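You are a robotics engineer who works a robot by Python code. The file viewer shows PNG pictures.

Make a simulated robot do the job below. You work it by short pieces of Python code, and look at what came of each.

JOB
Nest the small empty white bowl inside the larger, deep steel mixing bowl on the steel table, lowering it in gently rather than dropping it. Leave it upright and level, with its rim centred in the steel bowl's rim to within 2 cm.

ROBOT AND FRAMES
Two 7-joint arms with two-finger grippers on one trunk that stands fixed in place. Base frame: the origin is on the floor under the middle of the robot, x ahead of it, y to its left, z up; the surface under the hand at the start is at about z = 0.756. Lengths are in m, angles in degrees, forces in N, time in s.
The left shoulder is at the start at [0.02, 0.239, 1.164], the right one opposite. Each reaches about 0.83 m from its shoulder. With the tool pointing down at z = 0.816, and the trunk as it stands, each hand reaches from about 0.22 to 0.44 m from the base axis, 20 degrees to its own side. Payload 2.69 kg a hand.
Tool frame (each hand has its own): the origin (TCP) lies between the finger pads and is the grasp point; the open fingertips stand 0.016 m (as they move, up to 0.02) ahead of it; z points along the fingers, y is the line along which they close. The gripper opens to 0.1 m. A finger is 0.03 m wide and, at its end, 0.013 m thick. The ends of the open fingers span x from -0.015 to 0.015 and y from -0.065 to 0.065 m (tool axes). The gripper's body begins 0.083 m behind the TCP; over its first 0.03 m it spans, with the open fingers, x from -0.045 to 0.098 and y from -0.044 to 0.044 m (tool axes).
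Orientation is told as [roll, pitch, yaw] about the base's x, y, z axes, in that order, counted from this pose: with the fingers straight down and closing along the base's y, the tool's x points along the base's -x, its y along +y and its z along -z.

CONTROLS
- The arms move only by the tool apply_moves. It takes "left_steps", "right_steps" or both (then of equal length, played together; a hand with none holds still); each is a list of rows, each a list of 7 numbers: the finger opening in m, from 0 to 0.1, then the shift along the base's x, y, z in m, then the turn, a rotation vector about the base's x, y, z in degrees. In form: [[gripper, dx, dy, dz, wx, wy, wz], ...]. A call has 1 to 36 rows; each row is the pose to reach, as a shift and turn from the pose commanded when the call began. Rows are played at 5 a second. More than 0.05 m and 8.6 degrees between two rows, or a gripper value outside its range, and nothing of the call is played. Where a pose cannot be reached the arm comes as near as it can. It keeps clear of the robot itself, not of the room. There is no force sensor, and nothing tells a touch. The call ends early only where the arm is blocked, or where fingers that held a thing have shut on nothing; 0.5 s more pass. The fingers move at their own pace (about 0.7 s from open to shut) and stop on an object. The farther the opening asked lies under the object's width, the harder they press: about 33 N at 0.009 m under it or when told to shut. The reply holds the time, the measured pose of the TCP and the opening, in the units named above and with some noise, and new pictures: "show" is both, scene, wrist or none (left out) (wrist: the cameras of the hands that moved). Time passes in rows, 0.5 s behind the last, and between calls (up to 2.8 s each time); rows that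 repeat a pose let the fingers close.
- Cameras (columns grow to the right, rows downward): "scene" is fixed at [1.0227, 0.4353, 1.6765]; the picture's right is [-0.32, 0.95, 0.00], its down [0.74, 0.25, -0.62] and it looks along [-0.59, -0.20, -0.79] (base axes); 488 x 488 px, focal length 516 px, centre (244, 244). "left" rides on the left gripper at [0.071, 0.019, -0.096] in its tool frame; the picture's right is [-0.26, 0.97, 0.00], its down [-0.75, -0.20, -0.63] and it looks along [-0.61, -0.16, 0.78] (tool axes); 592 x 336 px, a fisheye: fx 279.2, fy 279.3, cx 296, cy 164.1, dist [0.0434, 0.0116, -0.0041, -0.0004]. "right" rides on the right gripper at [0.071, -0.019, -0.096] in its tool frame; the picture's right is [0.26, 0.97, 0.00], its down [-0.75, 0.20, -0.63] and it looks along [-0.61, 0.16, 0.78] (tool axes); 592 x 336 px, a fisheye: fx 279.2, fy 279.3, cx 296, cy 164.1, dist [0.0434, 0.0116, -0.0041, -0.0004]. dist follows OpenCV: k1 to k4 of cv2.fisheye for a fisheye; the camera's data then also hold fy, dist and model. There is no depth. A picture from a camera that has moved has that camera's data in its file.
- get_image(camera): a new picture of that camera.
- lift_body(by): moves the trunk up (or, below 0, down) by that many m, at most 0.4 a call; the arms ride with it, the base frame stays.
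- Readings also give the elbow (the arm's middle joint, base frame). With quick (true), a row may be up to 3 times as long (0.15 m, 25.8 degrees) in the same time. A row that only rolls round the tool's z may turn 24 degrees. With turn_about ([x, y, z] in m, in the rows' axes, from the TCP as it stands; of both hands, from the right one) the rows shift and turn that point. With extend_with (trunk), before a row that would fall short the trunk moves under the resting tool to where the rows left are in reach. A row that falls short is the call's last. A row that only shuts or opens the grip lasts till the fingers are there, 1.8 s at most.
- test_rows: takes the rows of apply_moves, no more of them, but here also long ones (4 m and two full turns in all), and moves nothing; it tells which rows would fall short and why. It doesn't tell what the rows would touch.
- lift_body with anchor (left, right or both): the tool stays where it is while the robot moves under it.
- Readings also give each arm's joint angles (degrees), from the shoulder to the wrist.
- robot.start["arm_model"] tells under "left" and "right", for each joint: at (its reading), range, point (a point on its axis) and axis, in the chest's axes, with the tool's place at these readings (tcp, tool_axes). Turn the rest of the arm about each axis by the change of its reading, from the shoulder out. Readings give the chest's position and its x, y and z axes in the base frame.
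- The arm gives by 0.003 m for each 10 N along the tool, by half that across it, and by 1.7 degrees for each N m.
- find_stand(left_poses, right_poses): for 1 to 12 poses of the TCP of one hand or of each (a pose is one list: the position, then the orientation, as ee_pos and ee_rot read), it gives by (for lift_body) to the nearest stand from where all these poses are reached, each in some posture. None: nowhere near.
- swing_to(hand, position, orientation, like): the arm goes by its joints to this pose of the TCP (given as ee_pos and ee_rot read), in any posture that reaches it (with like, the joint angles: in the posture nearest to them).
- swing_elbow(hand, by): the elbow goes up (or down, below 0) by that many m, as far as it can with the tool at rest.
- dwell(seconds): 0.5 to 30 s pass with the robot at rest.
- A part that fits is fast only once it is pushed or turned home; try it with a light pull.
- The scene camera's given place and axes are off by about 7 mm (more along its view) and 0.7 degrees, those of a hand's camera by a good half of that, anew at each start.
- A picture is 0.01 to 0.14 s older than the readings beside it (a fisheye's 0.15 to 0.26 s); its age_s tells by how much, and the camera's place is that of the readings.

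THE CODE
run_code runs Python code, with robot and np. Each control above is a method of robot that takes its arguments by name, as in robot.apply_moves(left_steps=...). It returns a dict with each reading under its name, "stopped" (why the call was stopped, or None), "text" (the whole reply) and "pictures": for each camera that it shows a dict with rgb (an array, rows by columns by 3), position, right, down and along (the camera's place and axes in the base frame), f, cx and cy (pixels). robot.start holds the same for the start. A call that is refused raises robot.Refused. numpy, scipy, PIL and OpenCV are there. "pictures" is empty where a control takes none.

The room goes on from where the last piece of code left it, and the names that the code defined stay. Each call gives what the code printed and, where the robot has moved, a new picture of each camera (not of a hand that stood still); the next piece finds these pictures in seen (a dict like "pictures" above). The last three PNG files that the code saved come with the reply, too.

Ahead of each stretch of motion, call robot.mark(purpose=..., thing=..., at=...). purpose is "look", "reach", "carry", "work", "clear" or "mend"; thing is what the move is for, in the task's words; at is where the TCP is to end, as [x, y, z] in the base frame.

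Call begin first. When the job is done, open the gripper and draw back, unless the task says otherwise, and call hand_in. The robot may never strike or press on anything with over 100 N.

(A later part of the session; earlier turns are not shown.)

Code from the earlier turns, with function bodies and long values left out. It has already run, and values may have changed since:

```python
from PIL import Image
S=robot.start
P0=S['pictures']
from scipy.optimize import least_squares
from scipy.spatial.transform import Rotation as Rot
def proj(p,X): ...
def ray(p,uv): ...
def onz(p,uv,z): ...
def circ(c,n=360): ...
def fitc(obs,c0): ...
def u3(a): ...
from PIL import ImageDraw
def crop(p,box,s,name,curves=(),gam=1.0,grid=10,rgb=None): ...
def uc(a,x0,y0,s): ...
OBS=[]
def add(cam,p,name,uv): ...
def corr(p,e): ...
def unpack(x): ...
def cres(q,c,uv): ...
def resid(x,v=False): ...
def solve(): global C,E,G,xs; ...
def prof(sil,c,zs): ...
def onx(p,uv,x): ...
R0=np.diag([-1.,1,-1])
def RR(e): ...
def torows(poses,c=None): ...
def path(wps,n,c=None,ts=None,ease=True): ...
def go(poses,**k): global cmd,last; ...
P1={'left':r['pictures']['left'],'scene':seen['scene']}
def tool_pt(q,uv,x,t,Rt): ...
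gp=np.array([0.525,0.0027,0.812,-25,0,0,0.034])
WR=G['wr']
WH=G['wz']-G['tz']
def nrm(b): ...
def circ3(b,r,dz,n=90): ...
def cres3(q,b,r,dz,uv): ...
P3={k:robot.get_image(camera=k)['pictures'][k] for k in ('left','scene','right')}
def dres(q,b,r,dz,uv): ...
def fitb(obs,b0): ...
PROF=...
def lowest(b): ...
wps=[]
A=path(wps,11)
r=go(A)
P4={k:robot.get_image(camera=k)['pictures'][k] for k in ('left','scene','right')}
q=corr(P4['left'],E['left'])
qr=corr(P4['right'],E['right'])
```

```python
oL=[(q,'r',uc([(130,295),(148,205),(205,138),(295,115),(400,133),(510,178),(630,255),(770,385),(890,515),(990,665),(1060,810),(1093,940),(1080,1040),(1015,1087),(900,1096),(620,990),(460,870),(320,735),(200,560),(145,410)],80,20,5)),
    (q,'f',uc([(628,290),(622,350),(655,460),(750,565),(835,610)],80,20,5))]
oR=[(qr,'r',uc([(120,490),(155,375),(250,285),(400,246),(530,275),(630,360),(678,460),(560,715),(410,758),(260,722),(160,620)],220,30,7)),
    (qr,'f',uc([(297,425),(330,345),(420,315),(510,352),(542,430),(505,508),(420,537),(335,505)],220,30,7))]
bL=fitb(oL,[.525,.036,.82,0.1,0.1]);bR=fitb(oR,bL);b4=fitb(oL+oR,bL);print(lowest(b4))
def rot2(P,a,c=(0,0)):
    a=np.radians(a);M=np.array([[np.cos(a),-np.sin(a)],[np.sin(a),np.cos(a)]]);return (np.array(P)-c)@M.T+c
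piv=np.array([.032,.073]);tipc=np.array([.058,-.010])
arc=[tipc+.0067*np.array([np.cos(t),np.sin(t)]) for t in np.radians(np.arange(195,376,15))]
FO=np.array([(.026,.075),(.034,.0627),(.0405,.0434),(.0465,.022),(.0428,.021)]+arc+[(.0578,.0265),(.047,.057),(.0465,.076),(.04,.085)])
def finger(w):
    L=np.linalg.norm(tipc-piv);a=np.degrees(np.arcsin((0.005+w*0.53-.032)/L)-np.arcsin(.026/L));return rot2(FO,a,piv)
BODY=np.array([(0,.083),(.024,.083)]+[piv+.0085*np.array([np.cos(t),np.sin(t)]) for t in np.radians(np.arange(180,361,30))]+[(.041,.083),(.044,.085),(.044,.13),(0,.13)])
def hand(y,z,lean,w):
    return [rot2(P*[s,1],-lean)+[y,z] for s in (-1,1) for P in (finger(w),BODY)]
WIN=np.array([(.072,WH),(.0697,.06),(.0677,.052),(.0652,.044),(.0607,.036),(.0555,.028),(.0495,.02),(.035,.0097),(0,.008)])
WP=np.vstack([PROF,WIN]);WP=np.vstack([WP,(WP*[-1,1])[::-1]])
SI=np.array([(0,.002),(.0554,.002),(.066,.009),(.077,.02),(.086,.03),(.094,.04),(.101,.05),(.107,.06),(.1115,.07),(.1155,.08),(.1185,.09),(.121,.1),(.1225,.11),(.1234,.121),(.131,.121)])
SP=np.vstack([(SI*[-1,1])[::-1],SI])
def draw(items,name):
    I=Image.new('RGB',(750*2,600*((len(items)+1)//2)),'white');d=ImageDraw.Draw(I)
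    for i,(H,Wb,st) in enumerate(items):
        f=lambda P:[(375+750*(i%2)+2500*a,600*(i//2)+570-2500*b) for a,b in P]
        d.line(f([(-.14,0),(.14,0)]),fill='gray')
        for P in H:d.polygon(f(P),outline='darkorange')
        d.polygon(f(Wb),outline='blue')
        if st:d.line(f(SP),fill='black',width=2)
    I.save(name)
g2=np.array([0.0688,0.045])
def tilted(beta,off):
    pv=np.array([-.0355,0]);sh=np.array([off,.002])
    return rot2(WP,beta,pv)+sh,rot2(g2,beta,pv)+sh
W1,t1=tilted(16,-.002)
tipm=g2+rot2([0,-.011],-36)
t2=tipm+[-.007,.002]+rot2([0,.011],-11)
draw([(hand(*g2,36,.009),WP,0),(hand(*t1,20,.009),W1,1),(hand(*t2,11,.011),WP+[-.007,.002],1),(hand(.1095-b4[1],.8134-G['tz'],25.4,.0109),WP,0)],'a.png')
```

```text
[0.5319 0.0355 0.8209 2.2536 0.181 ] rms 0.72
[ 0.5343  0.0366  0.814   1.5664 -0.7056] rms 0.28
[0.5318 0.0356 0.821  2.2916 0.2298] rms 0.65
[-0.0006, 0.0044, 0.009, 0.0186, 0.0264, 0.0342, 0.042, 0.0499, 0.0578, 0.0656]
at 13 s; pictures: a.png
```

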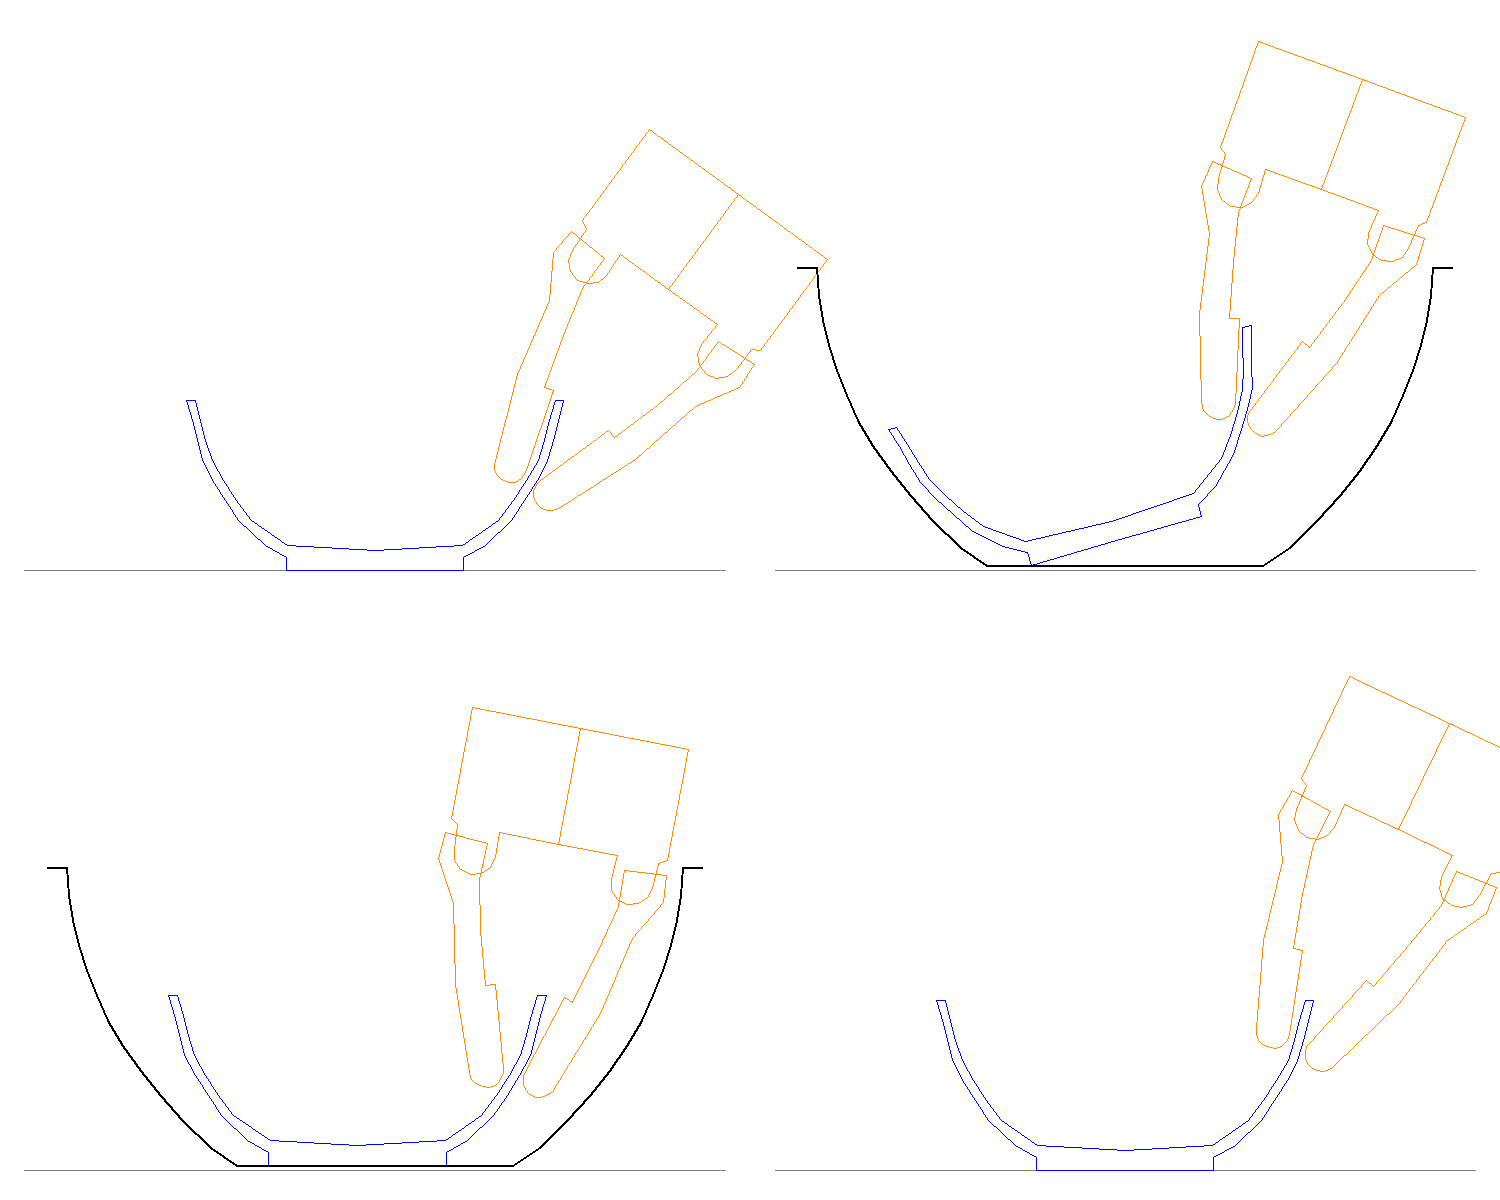

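```python
cmd=np.array([0.5235,0.1092,0.8133,-25.1,0,0,0])
op=cmd.copy();op[6]=0.026
gp=np.array([0.531,0.1062,0.7973,-36,0,0,0.026])
A=path([gp],5,c=op)
cl=gp.copy();cl[6]=0
up=cl.copy();up[2]+=0.03;up[1]+=0.003
Lf=path([up],5,c=cl)
robot.mark(purpose='mend',thing='small white bowl',at=[float(a) for a in up[:3]])
r=go(np.vstack([op,A,cl,cl,Lf]))
```

```text
clock: 17.5
left_ee_pos: [0.5307, 0.1099, 0.8261]
left_ee_rot: [-35.7, 0.0, -0.1]
left_grip_width: 0.0044
left_joint angles: [107.3, 11.5, 17.1, 78.0, 27.7, -36.0, -29.2]
left_elbow: [0.3316, 0.2938, 1.2306]
right_ee_pos: [0.3651, 0.0267, 1.1737]
right_ee_rot: [-0.2, 0.1, -0.1]
right_grip_width: 0.0999
right_joint angles: [129.5, 9.5, 84.3, 92.6, 127.9, 90.0, -98.9]
right_elbow: [0.2724, -0.2606, 1.3658]
left joints allow a turn about the tool's z of: [190.0, -220.0]
trunk travel left (down, up): [-0.391, 0.299]
chest position: [0.0218, -0.0006, 1.1642]
chest axes: [[0.9998, 0.0, -0.0176], [0.0, 1.0, -0.0001], [0.0176, 0.0001, 0.9998]]
at 17 s; pictures: scene, left
```

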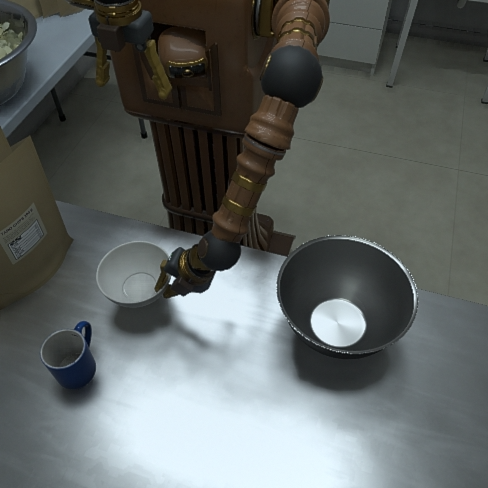

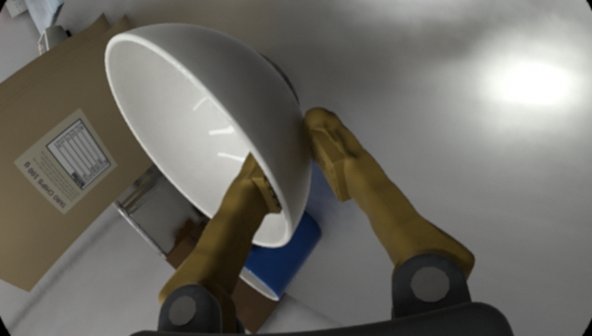

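```python
P5={k:robot.get_image(camera=k)['pictures'][k] for k in ('left','scene','right')}
q=corr(P5['left'],E['left']);qs=corr(P5['scene'],E['scene']);qr=corr(P5['right'],E['right'])
crop(q,(80,10,400,260),5,'a.png',gam=0.9,grid=0)
crop(qr,(220,30,420,200),7,'b.png',gam=1.3,grid=0)
crop(qs,(85,220,225,320),9,'c.png',gam=0.7,grid=0)
```

```text
at 17 s; pictures: a.png, b.png, c.png
```

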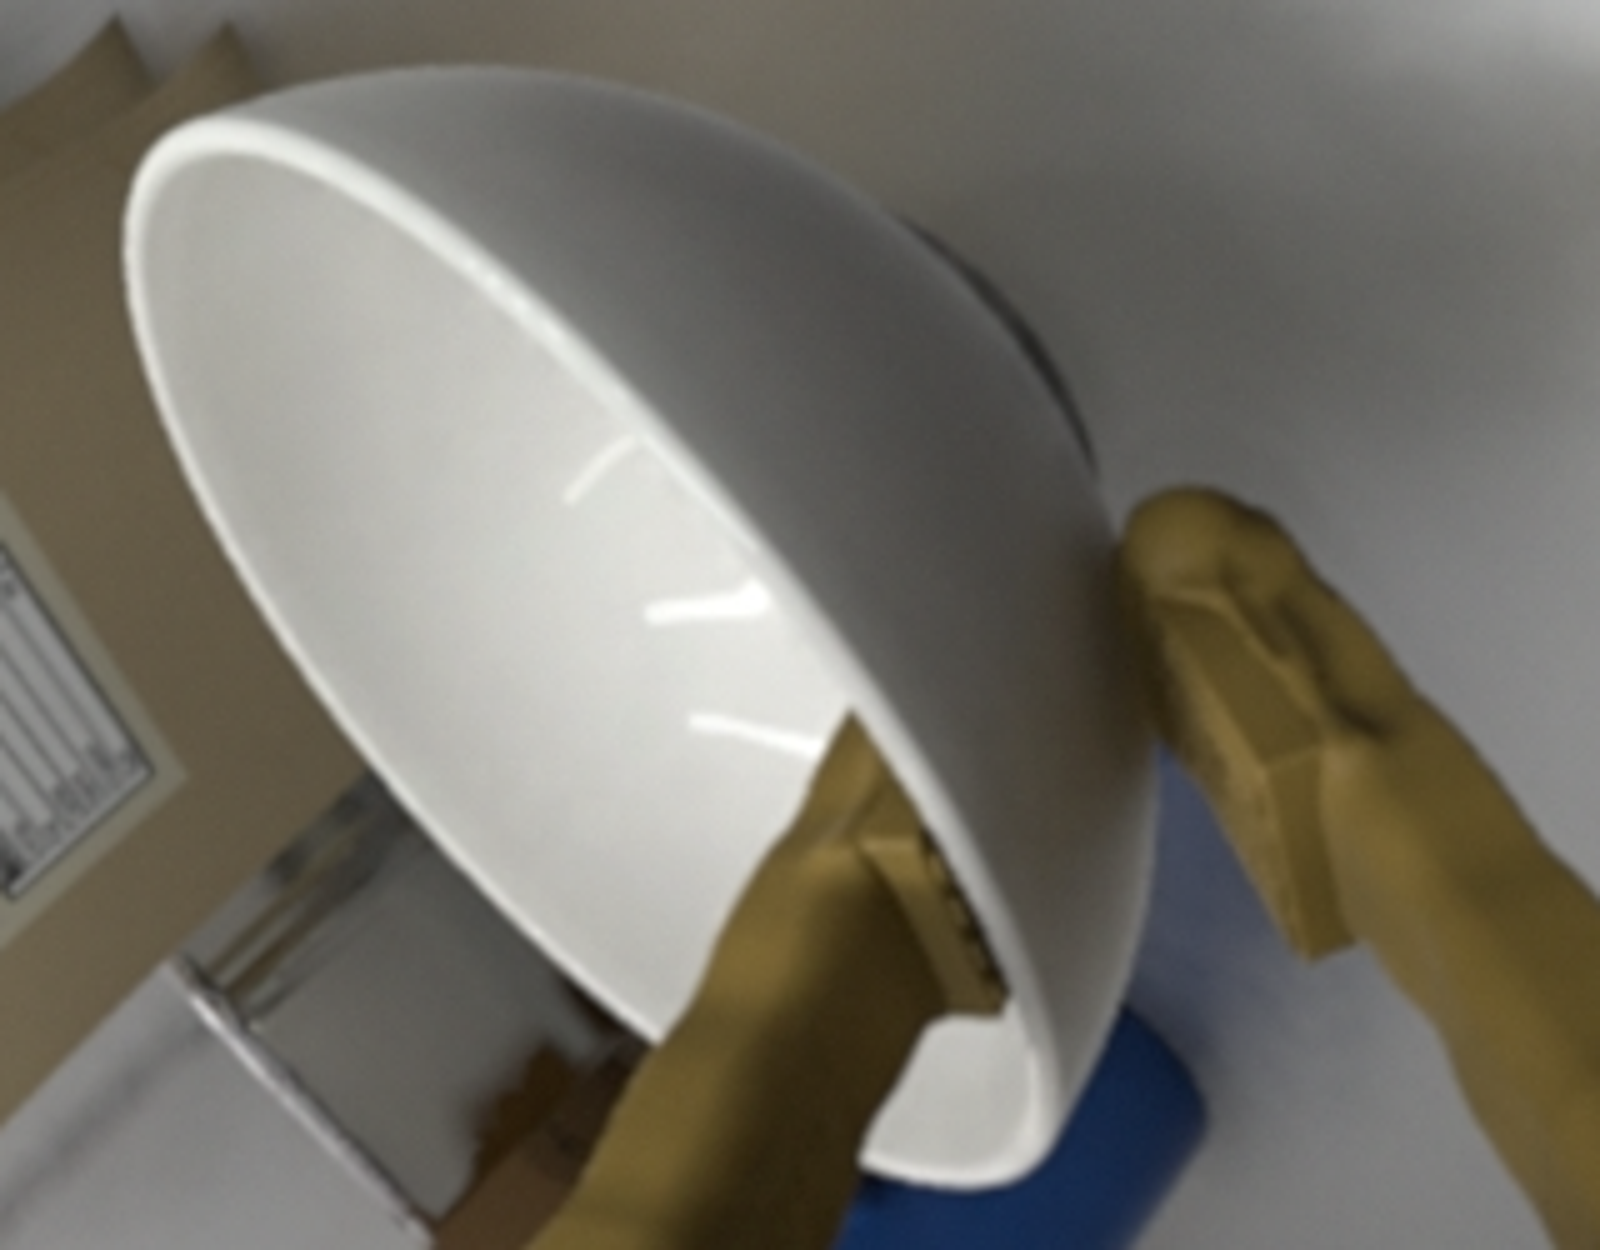

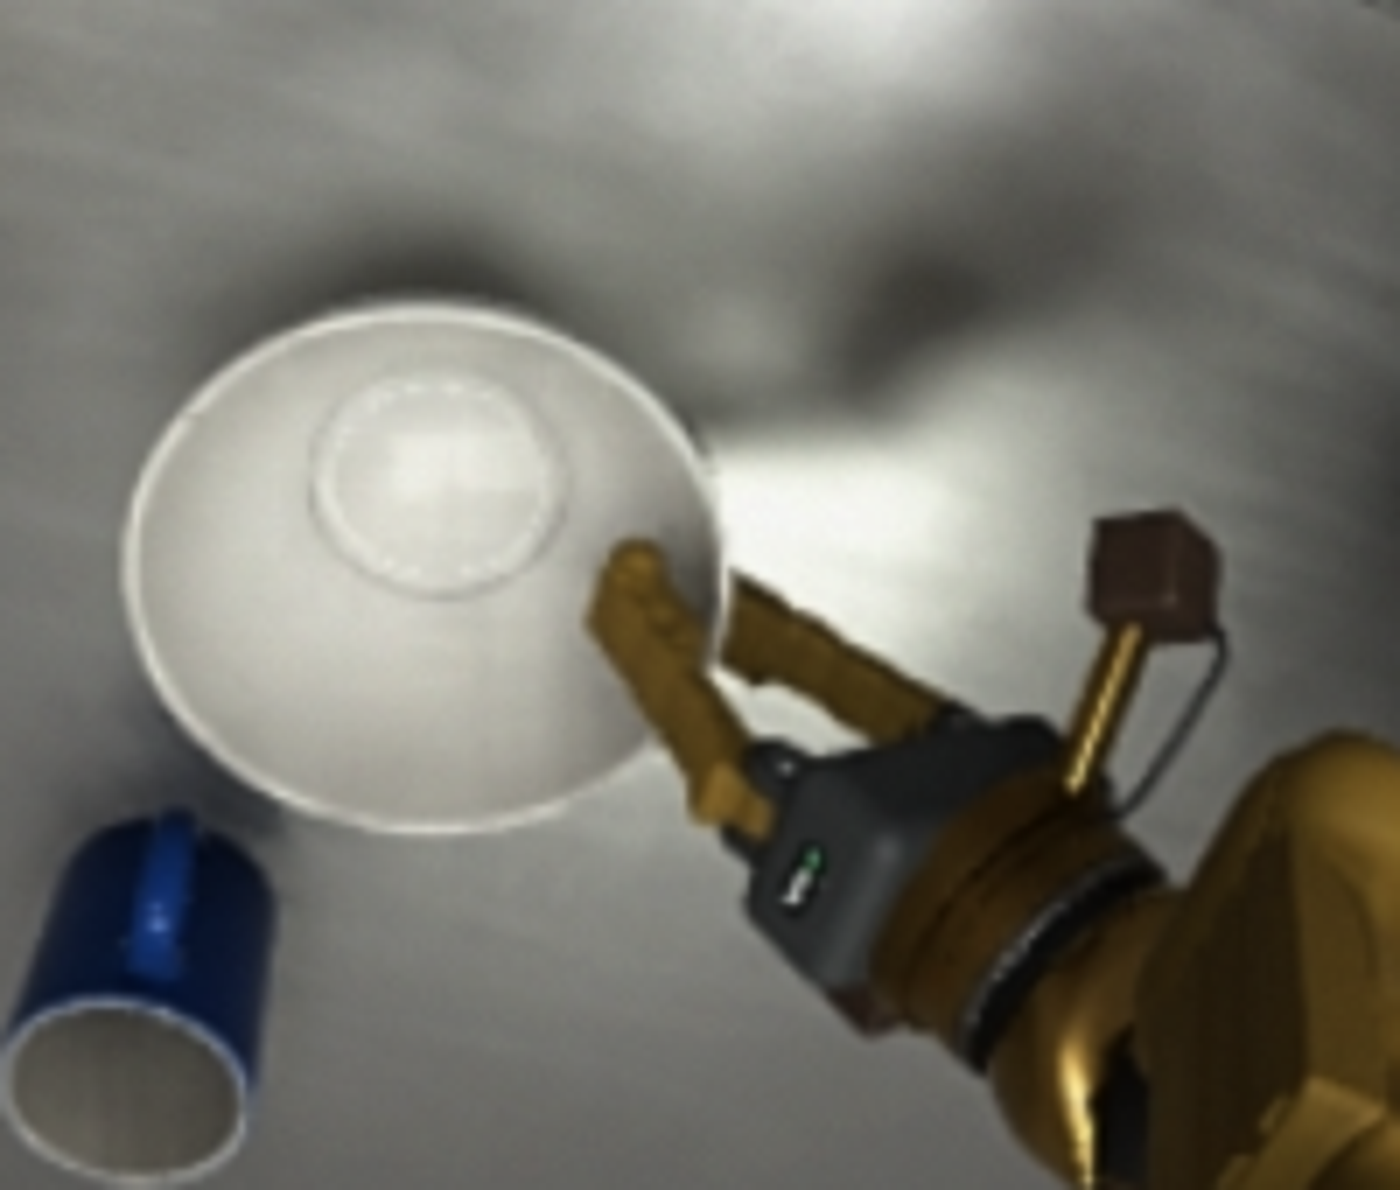

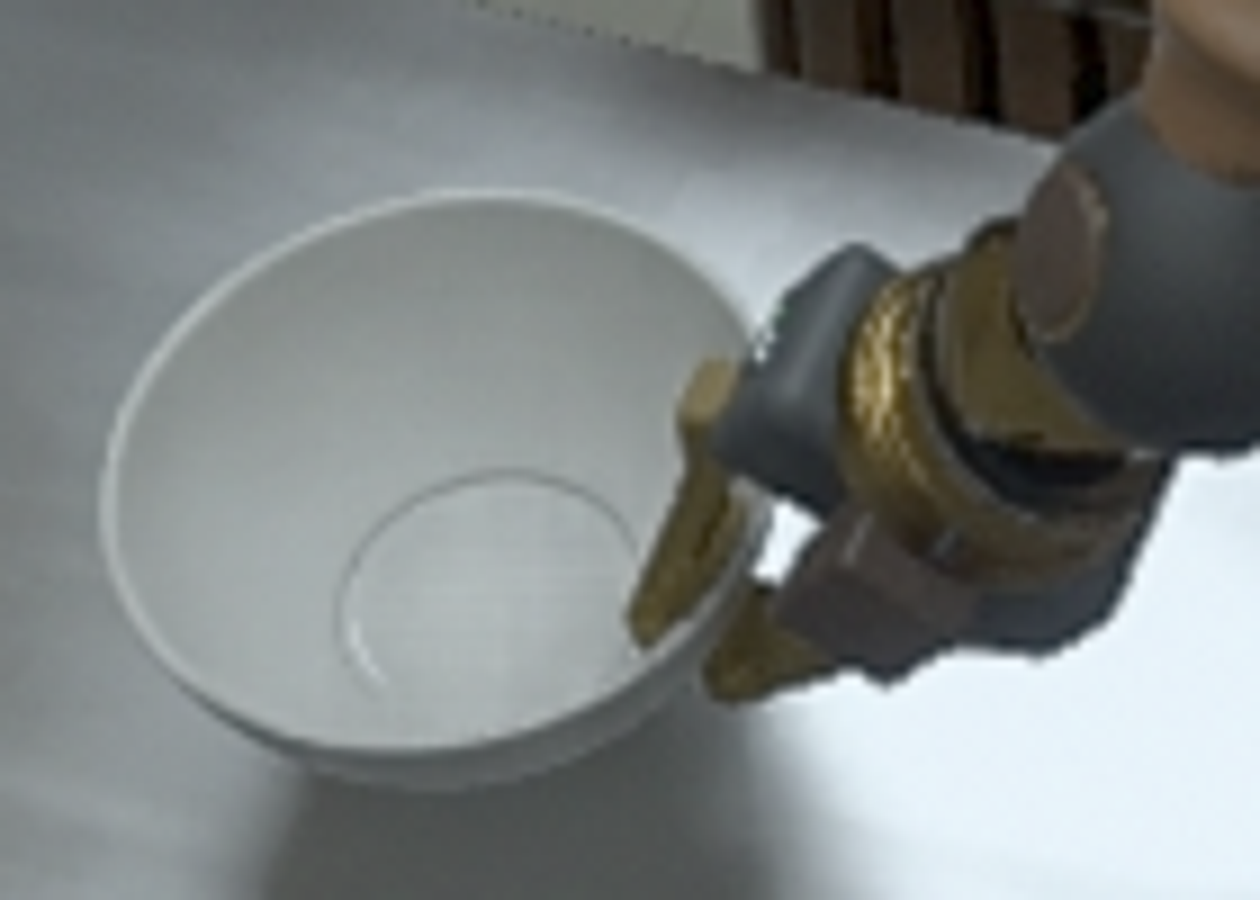

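```python
oL=[(q,'r',uc([(135,255),(150,180),(215,135),(300,157),(400,215),(520,305),(640,420),(760,560),(860,695),(950,840),(1015,980),(1045,1100),(1030,1160),(980,1180),(880,1165),(650,1030),(500,905),(360,745),(230,550),(160,390)],80,10,5))]
oR=[(qr,'r',uc([(130,565),(170,440),(270,350),(420,310),(560,343),(665,430),(720,570),(600,785),(430,828),(290,795),(175,700)],220,30,7)),
    (qr,'f',uc([(310,480),(340,405),(440,366),(530,402),(567,485),(535,562),(445,598),(350,565)],220,30,7))]
oS=[(qs,'r',uc([(110,500),(140,395),(230,285),(360,213),(490,192),(620,222),(720,300),(690,625),(580,712),(420,752),(290,735),(160,640)],85,220,9)),
    (qs,'f',uc([(336,615),(360,545),(420,492),(505,470),(580,490),(632,545),(355,675)],85,220,9))]
bL=fitb(oL,[.53,.04,.85,0.1,0.1]);fitb(oR,bL);fitb(oS,bL);b5=fitb(oL+oR+oS,bL);print(lowest(b5))
t5=np.array(last['left_ee_pos']);R5=RR(last['left_ee_rot'])
print('rim centre from TCP',(b5[:3]-t5).round(4))
print('bias check on level bowl');fitb([(corr(p,E['left']),{'wr':'r','wf':'f'}[n],uv) for c,p,n,uv in OBS if p is P1['left'] and n!='mr'],[.525,-.07,.82,.1,.1])
hov=[0.472,0.5205,0.955,-32,0,0,0]
A=path([[0.525,0.17,0.895,-36,0,0,0],[0.505,0.30,0.958,-36,0,0,0],[0.485,0.43,0.968,-35,0,0,0],hov],20)
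print(np.linalg.norm(np.diff(A[:,:3],axis=0),axis=1).max())
print(robot.test_rows(left_steps=torows(np.vstack([A,[[.472,.508,.822,-20,0,0,0],[.472,.51,.801,-11,0,0,0],[.472,.52,.95,-11,0,0,0]]])))['text'])
```

```text
[0.5334 0.0429 0.849  0.0737 0.7746] rms 0.5
[0.5377 0.0451 0.8427 0.695  0.5086] rms 0.24
[ 0.5234  0.0355  0.8309 -1.1699  2.3157] rms 0.24
[0.5333 0.0436 0.8492 0.2095 0.8249] rms 0.69
[0.0285, 0.0335, 0.0384, 0.0482, 0.0561, 0.064, 0.072, 0.0799, 0.0879, 0.0957]
rim centre from TCP [ 0.0026 -0.0663  0.0231]
bias check on level bowl
[ 0.5249 -0.0708  0.8202 -0.0123 -0.0976] rms 0.22
0.03667146604039808
every row is in reach
at 17 s; pictures: scene
```

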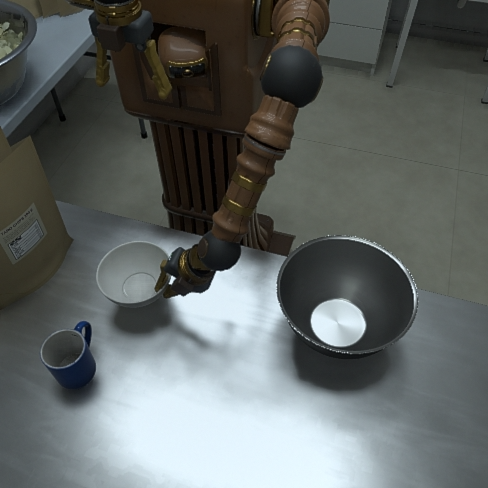

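```python
hov=[0.470,0.5205,0.945,-33,0,0,0]
A=path([[0.525,0.17,0.895,-36,0,0,0],[0.505,0.30,0.958,-36,0,0,0],[0.483,0.44,0.966,-36,0,0,0],hov],21)
robot.mark(purpose='carry',thing='small white bowl',at=[0.470,0.510,0.802])
r=go(A)
```

```text
clock: 23.0
left_ee_pos: [0.4708, 0.5224, 0.9449]
left_ee_rot: [-33.4, 0.1, -0.1]
left_grip_width: 0.004
left_joint angles: [118.5, 45.3, -5.3, 50.6, 10.5, -81.9, -44.5]
left_elbow: [0.2309, 0.4697, 1.2433]
right_ee_pos: [0.3651, 0.027, 1.1737]
right_ee_rot: [-0.2, 0.1, -0.1]
right_grip_width: 0.0999
right_joint angles: [129.5, 9.5, 84.3, 92.5, 127.9, 90.0, -99.0]
right_elbow: [0.2724, -0.2606, 1.3658]
left joints allow a turn about the tool's z of: [140.0, -230.0]
trunk travel left (down, up): [-0.391, 0.299]
chest position: [0.0217, -0.0004, 1.1642]
chest axes: [[0.9998, 0.0, -0.0175], [0.0, 1.0, -0.0003], [0.0175, 0.0003, 0.9998]]
at 23 s; pictures: scene, left
```

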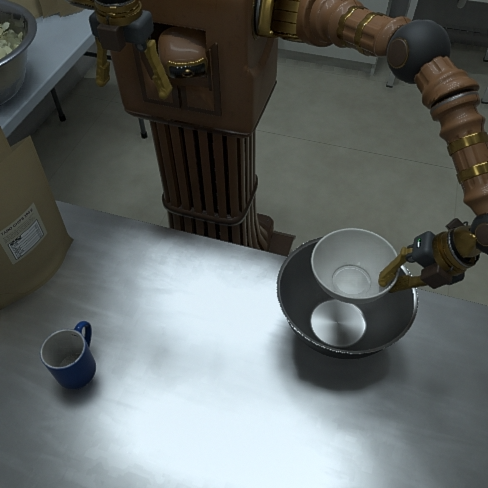

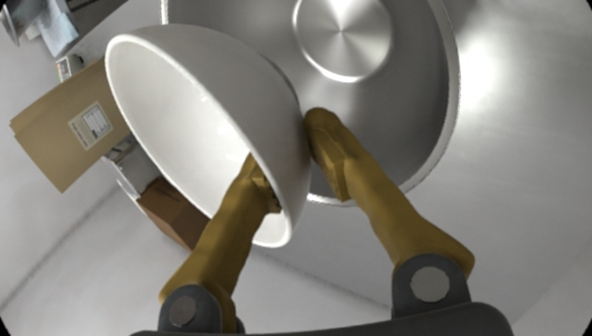

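```python
P6={k:robot.get_image(camera=k)['pictures'][k] for k in ('left','scene','right')}
q=corr(P6['left'],E['left']);qs=corr(P6['scene'],E['scene']);qr=corr(P6['right'],E['right'])
def held(r):
    dR=RR(r['left_ee_rot'])*R5.inv()
    c=np.array(r['left_ee_pos'])+dR.apply(b5[:3]-t5);n=dR.apply(nrm(b5)[:,2])
    return np.r_[c,-np.degrees(np.arcsin(n[1])),np.degrees(np.arctan2(n[0],n[2]))]
b6=held(last);print(b6)
def hand3(r,x):
    t=np.array(r['left_ee_pos']);Rr=RR(r['left_ee_rot']);o=[]
    for P in hand(0,0,0,r['left_grip_width']):
        P=np.vstack([P,P[0]]);s=np.linspace(0,len(P)-1,4*len(P))
        o.append(np.c_[np.full(len(s),x),np.interp(s,range(len(P)),P[:,0]),np.interp(s,range(len(P)),P[:,1])])
    return t+Rr.apply(np.vstack(o))
cv=[(circ(C['sr'],120),'red'),(circ(C['sf'],40),'red'),(np.array(C['sf'][:3]),'red'),(circ3(b6,WR,0),'blue')]
crop(q,(90,0,490,260),4,'a.png',curves=cv,gam=0.9,grid=0)
crop(qs,(265,200,488,370),7,'c.png',curves=cv+[(hand3(last,0.012),'cyan')],gam=0.7,grid=0)
```

```text
[0.47346909 0.4552643  0.96530073 2.50943749 0.92162686]
at 23 s; pictures: a.png, c.png
```

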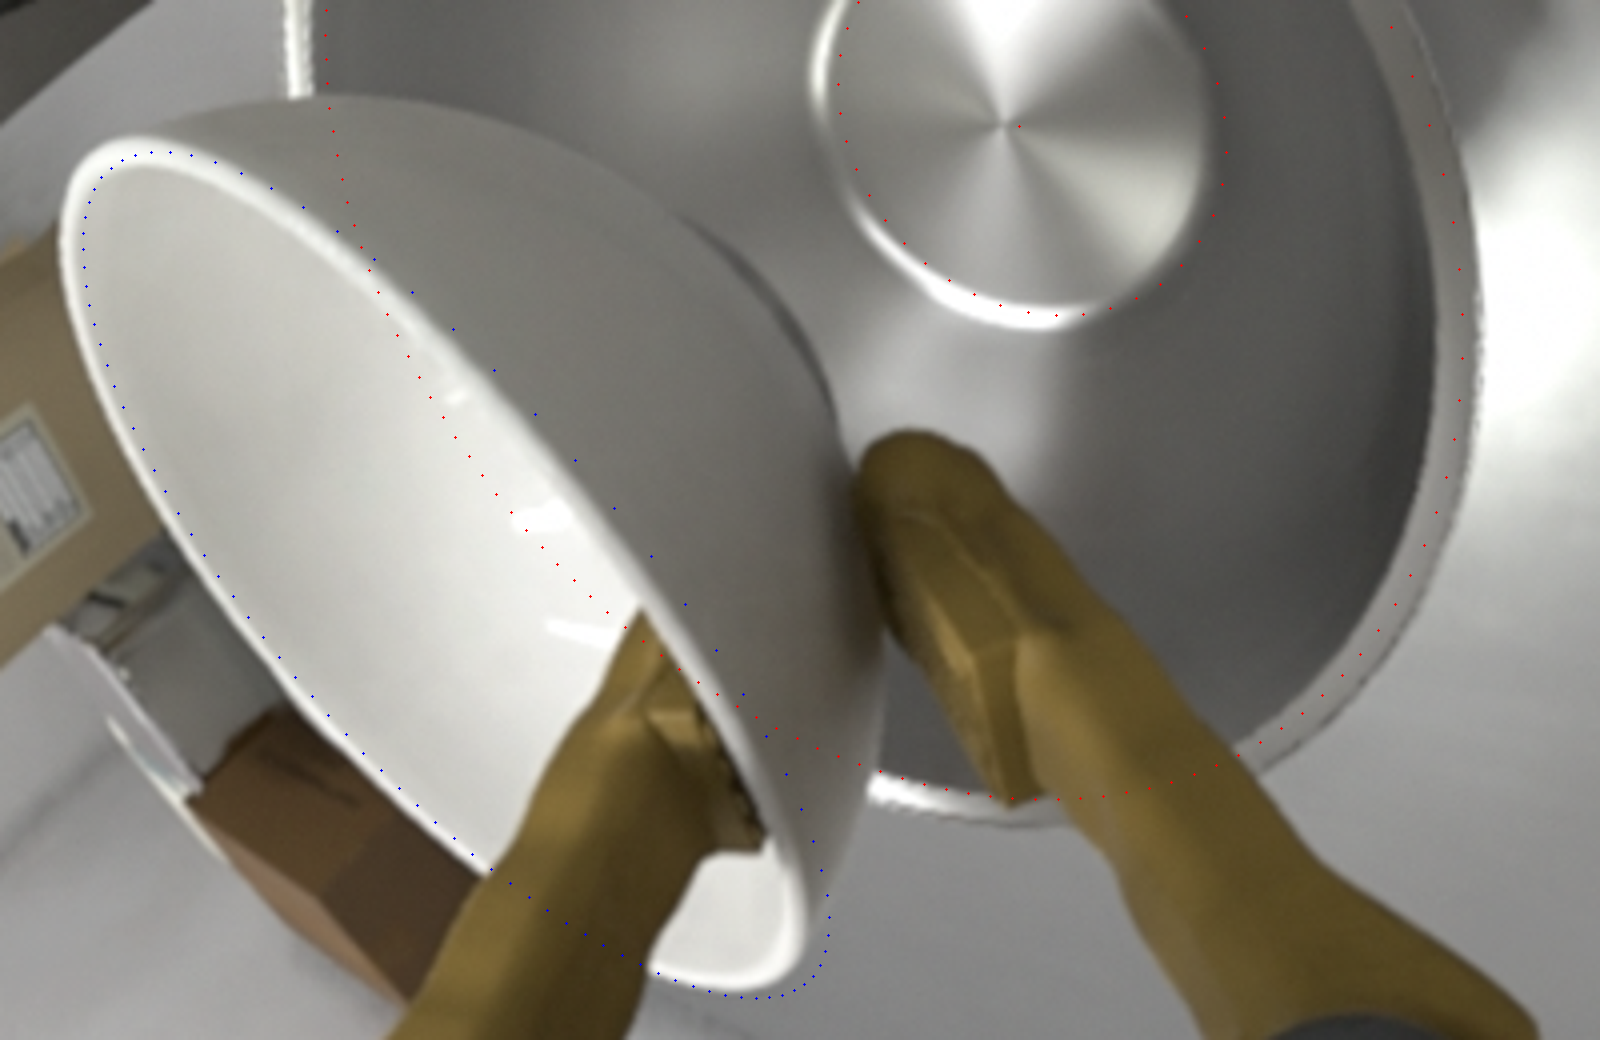

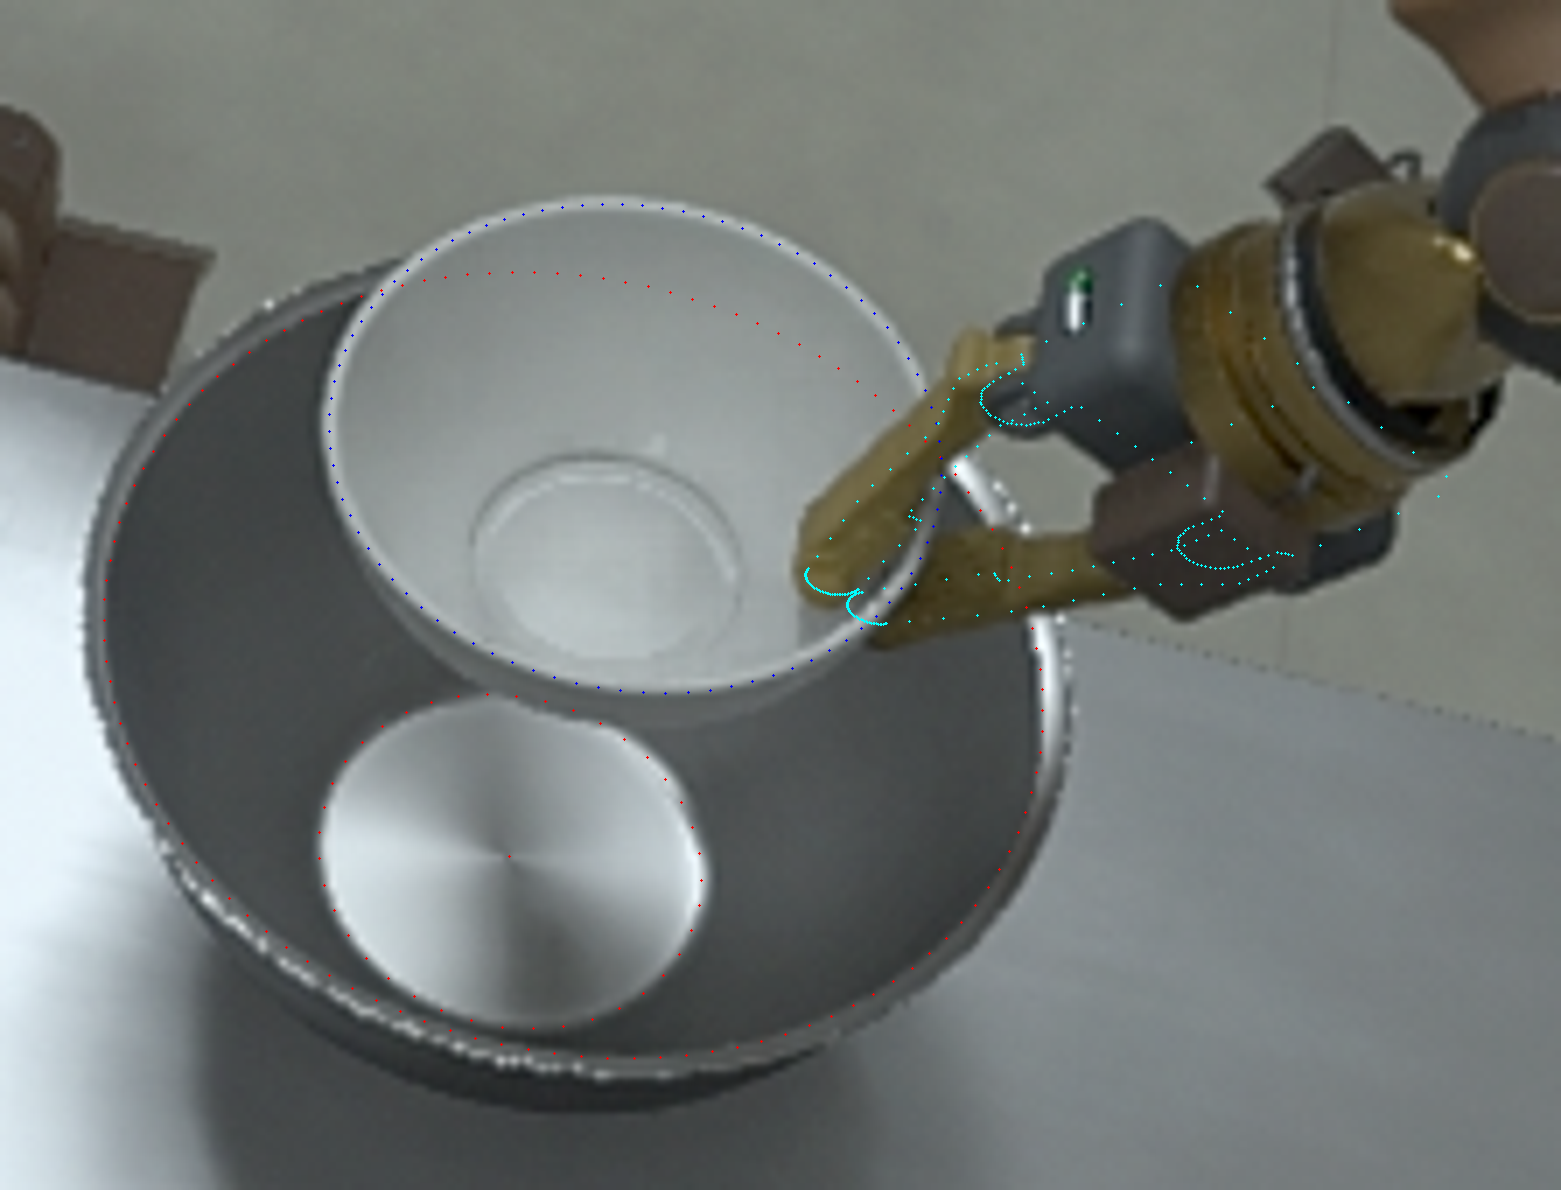

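```python
def camtool(p,t,R):
    Rt=R.as_matrix()@R0
    A=np.array([p['right'],p['down'],p['along']]).T
    return Rt.T@(p['position']-t),Rt.T@A
t6=np.array(last['left_ee_pos']);R6=RR(last['left_ee_rot'])
o0,A0=camtool(P0['left'],np.array(S['left_ee_pos']),RR(S['left_ee_rot']))
for nm,p,t,R_ in (('P5',P5['left'],t5,R5),('P6',P6['left'],t6,R6),('seen',seen['left'],t6,R6),('new',robot.get_image(camera='left')['pictures']['left'],t6,R6)):
    o,A_=camtool(p,t,R_);print(nm,p['position'],((o-o0)*1000).round(1),Rot.from_matrix(A_@A0.T).as_rotvec(degrees=True).round(2))
uvr=uc([(311,5),(312,90),(875,772),(930,785),(990,796),(1245,735),(1330,655),(1390,555),(1425,440),(1436,330),(1422,200),(1390,90),(1355,10)],90,0,4)
uvf=uc([(835,15),(822,80),(835,150),(870,220),(940,285),(1040,316),(1130,285),(1185,220),(1205,130),(1185,45)],90,0,4)
uvw=uc([(70,240),(82,180),(135,148),(210,172),(300,235),(400,330),(500,435),(590,540),(670,645),(740,760),(785,870),(795,935),(775,972),(730,980),(670,970),(480,860),(350,745),(240,620),(150,480),(90,340)],90,0,4)
bw=fitb([(q,'r',uvw)],b6)
f=lambda c:np.r_[cres(q,np.array([c[0],c[1],c[2],G['sr']]),uvr),cres(q,np.array([c[0],c[1],c[3],G['sfr']]),uvf),3*(proj(q,[c[0],c[1],c[3]])-uc([(1003,125)],90,0,4)).ravel()]
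rr=least_squares(f,[.472,.452,.873,.754]);print('steel',rr.x.round(4),np.sqrt(np.mean(rr.fun**2)))
```

```text
P5 [0.4602 0.1829 0.8941] [-1.3  2.1 -1.1] [-0.16  0.01  0.11]
P6 [0.3989 0.5891 1.0167] [ 0.2 -1.3  0.2] [-0.07 -0.02 -0.  ]
seen [0.3989 0.5891 1.0167] [ 0.2 -1.3  0.2] [-0.07 -0.02 -0.  ]
new [0.3989 0.5891 1.0167] [ 0.2 -1.3  0.2] [-0.07 -0.02 -0.  ]
[0.4721 0.451  0.9658 3.1243 1.5124] rms 0.91
steel [0.4707 0.4489 0.8746 0.7565] 0.5679774825792149
at 23 s; pictures: none, as the robot has not moved
```

```python
from scipy.spatial import cKDTree
def dens(P,step=.002,closed=True):
    P=np.vstack([P,P[0]]) if closed else P
    s=np.r_[0,np.cumsum(np.linalg.norm(np.diff(P,axis=0),axis=1))];u=np.arange(0,s[-1],step)
    return np.c_[[np.interp(u,s,P[:,k]) for k in range(P.shape[1])]].T
cr=np.array([-.26,.97,0]);cd=np.array([-.75,-.2,-.63]);ca=np.array([-.61,-.16,.78]);cp=np.array([.071,.019,-.096])
h=0.0125;gr=np.linspace(-1,1,9)
CUBE=np.array([cp+h*a*cr+h*b_*cd+0.012*(c-1)*ca for a in gr for b_ in gr for c in gr if (abs(a)==1)*1+(abs(b_)==1)+(abs(c)==1)>=2])@R0
print('cube',CUBE.min(0),CUBE.max(0))
def parts(w):
    ex=lambda P,xs:np.vstack([np.c_[np.full(len(P),x),P] for x in xs])
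    F=dens(finger(w));Bd=dens(BODY)
    return {'tip':ex(F[F[:,1]<.025],(-.015,0,.015)),'shaft':ex(F[F[:,1]>=.025],(-.011,.011)),'lug':ex(Bd[Bd[:,1]<.083],(-.016,.016)),'body':ex(Bd[Bd[:,1]>=.083],(-.026,.026)),'cam':CUBE}
SD=dens(SI,.0005,False);tree=cKDTree(SD)
def clr(X):
    rz=np.c_[np.hypot(X[:,0],X[:,1]),X[:,2]];d,_=tree.query(rz)
    out=(rz[:,1]<.121)&((rz[:,0]>np.interp(rz[:,1],SI[1:-1,1],SI[1:-1,0]))|(rz[:,1]<.002))
    return float(np.where(out,-d,d).min())
def hclr(y,z,lean,w,x=-.002):
    return {k:round(1000*clr(RR([-lean,0,0]).apply(P)+[x,y,z]),1) for k,P in parts(w).items()}
def wclr(yf,zf,beta):   # far foot edge at yf,zf
    t=np.linspace(0,2*np.pi,72);Pf=dens(PROF[2:],.002,False)
    X=np.vstack([np.c_[r*np.cos(t),r*np.sin(t)+.0355,np.full(72,z)] for r,z in Pf])
    return round(1000*clr(RR([beta,0,0]).apply(X)+[0,yf,zf]),1)
gT=np.array([0.0665+.0355,WH-0.0231]);L0=35.9
gM=gT+rot2([0,-.010],-L0)
def pose2(yf,zf,beta,lean): return np.array([yf,zf])+rot2(gM,beta)+rot2([0,.010],-lean)
for yf,zf,be,le in [(-.031,.08,6,29.9),(-.033,.05,9,26.9),(-.035,.03,12,23.9),(-.037,.015,14.5,21.4),(-.037,.002,16,19.9),(-.039,.002,12,17.5),(-.041,.002,8,15),(-.042,.002,4,12.5),(-.0425,.002,0,10.5)]:
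    t=pose2(yf,zf,be,le);print(yf,zf,be,le,t.round(4),hclr(*t,le,.006),wclr(yf,zf,be))
print(hclr(*t,le,.018))
X=t5+R5.apply(np.vstack(list(parts(.0044).values())))
crop(corr(P5['right'],E['right']),(280,80,420,200),9,'b.png',curves=[(t5+R5.apply(CUBE),'cyan')],gam=.8,grid=0)
```

```text
cube [-0.098265  0.004375  0.088125] [-0.058375  0.037465  0.122595]
-0.031 0.08 6 29.9 [0.0658 0.1352] {'tip': 28.0, 'shaft': 28.7, 'lug': 53.1, 'body': 67.5, 'cam': 79.2} 50.7
-0.033 0.05 9 26.9 [0.0607 0.1101] {'tip': 23.9, 'shaft': 17.4, 'lug': 31.4, 'body': 45.4, 'cam': 56.8} 39.4
-0.035 0.03 12 23.9 [0.0555 0.095 ] {'tip': 27.9, 'shaft': 13.1, 'lug': 20.5, 'body': 33.5, 'cam': 43.4} 28.4
-0.037 0.015 14.5 21.4 [0.0505 0.0839] {'tip': 30.7, 'shaft': 10.2, 'lug': 15.9, 'body': 25.5, 'cam': 33.6} 16.4
-0.037 0.002 16 19.9 [0.0487 0.0731] {'tip': 29.6, 'shaft': 7.7, 'lug': 12.5, 'body': 16.9, 'cam': 24.0} 4.8
-0.039 0.002 12 17.5 [0.0504 0.0674] {'tip': 26.9, 'shaft': 7.3, 'lug': 11.7, 'body': 14.3, 'cam': 20.6} 4.9
-0.041 0.002 8 15 [0.0517 0.0613] {'tip': 24.6, 'shaft': 7.8, 'lug': 11.8, 'body': 11.7, 'cam': 16.9} 5.0
-0.042 0.002 4 12.5 [0.0535 0.055 ] {'tip': 20.2, 'shaft': 8.2, 'lug': 11.8, 'body': 9.2, 'cam': 12.8} 5.0
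-0.0425 0.002 0 10.5 [0.0555 0.0485] {'tip': 14.3, 'shaft': 8.2, 'lug': 11.2, 'body': 6.6, 'cam': 8.0} 5.0
{'tip': 8.2, 'shaft': 8.1, 'lug': 11.2, 'body': 6.6, 'cam': 8.0}
at 23 s; pictures: b.png
```

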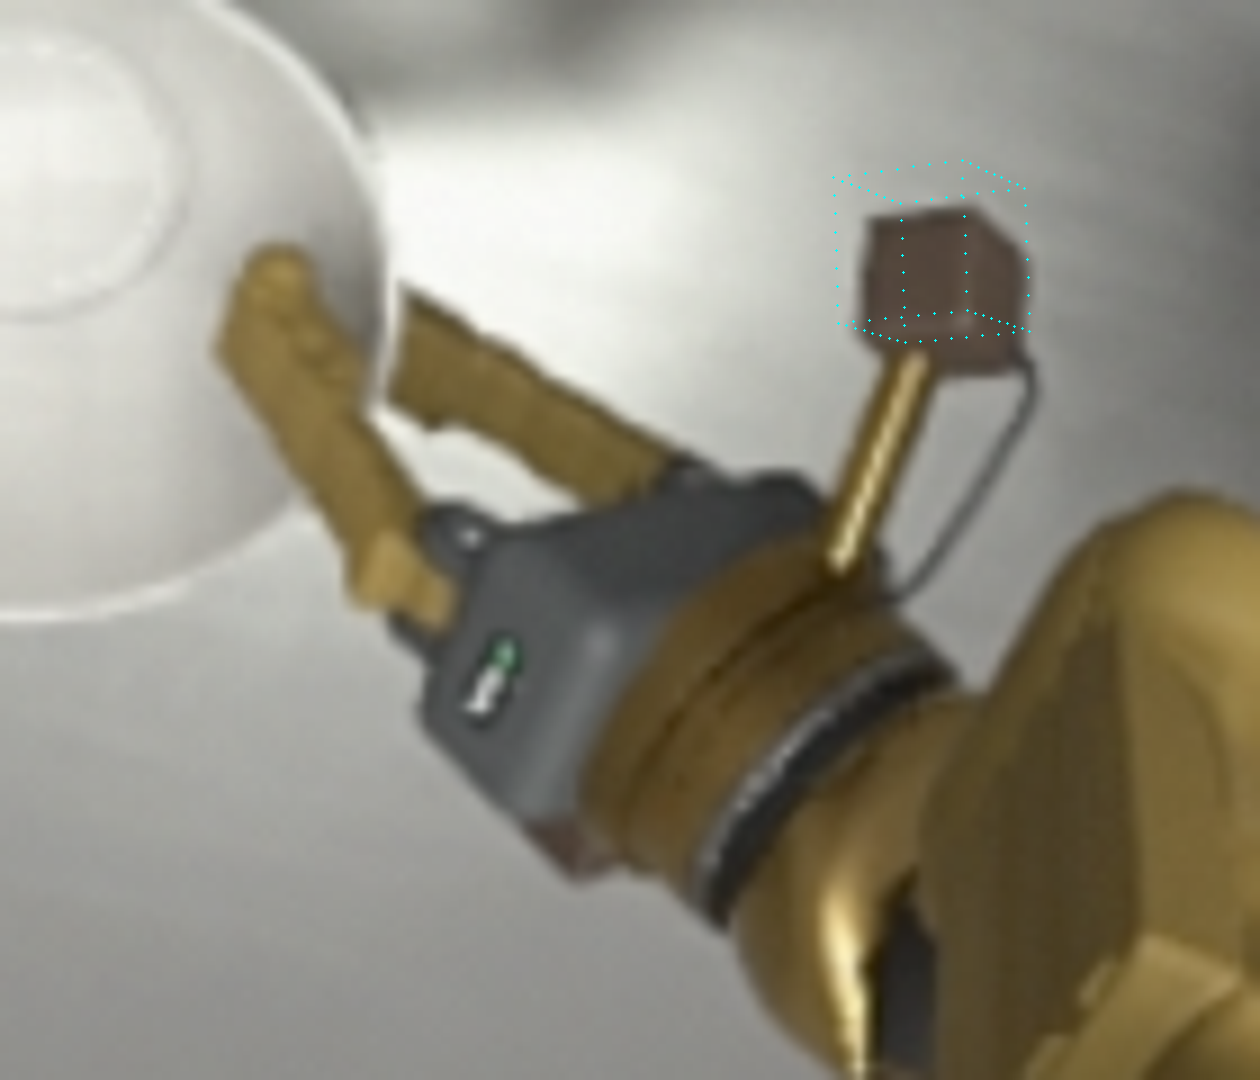

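```python
YC,ZT=0.451,0.753
def wp(yf,zf,be,le,g=0):
    t=pose2(yf,zf,be,le);return [0.469,YC+t[0],ZT+t[1],-le,0,0,g]
A=path([wp(-.032,.08,7,28.9),wp(-.035,.035,12,23.9),wp(-.039,.005,15.2,20.7)],15)
for p in A[5:]:print(p[[1,2,3]].round(4),min(hclr(p[1]-YC,p[2]-ZT,-p[3],.005).values()))
robot.mark(purpose='carry',thing='small white bowl',at=[0.469,0.507,0.802])
r=go(A)
P7={k:robot.get_image(camera=k)['pictures'][k] for k in ('left','scene','right')}
q=corr(P7['left'],E['left']);qs=corr(P7['scene'],E['scene']);qr=corr(P7['right'],E['right'])
b7=held(last);print(b7)
cv=[(circ(C['sr'],120),'red'),(circ(C['sf'],40),'red'),(circ3(b7,WR,0),'blue')]
crop(q,(0,0,592,336),3,'a.png',curves=cv,gam=0.8,grid=0)
crop(qs,(265,200,488,370),7,'c.png',curves=cv,gam=0.7,grid=0)
crop(qr,(410,60,570,230),8,'b.png',curves=cv,gam=0.8,grid=0)
```

```text
[  0.5166   0.9025 -30.0925] 39.0
[  0.5149   0.8903 -28.9489] 31.7
[  0.5127   0.8783 -27.526 ] 26.4
[  0.51     0.8667 -25.863 ] 22.1
[  0.5073   0.856  -24.3056] 18.8
[  0.5047   0.8465 -23.0506] 14.0
[  0.5023   0.8386 -22.0435] 10.3
[  0.5003   0.8328 -21.304 ] 8.2
[  0.4991   0.8291 -20.852 ] 8.1
[  0.4987   0.8279 -20.7   ] 8.3
clock: 26.5
left_ee_pos: [0.4675, 0.5002, 0.8274]
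left_ee_rot: [-21.5, 0.0, -0.2]
left_grip_width: 0.004
left_joint angles: [110.2, 40.7, -4.5, 61.7, 10.0, -57.2, -45.9]
left_elbow: [0.2569, 0.4498, 1.2205]
right_ee_pos: [0.3649, 0.0269, 1.1738]
right_ee_rot: [-0.2, 0.1, -0.1]
right_grip_width: 0.0999
right_joint angles: [129.5, 9.5, 84.3, 92.5, 127.9, 90.0, -99.0]
right_elbow: [0.2724, -0.2606, 1.3658]
left joints allow a turn about the tool's z of: [150.0, -240.0]
trunk travel left (down, up): [-0.391, 0.299]
chest position: [0.0215, -0.0004, 1.1642]
chest axes: [[0.9998, 0.0, -0.0174], [0.0, 1.0, -0.0003], [0.0174, 0.0003, 0.9998]]
[ 0.47000665  0.43029488  0.83352435 14.40944312  0.80063416]
at 27 s; pictures: scene, left, a.png, c.png, b.png
```

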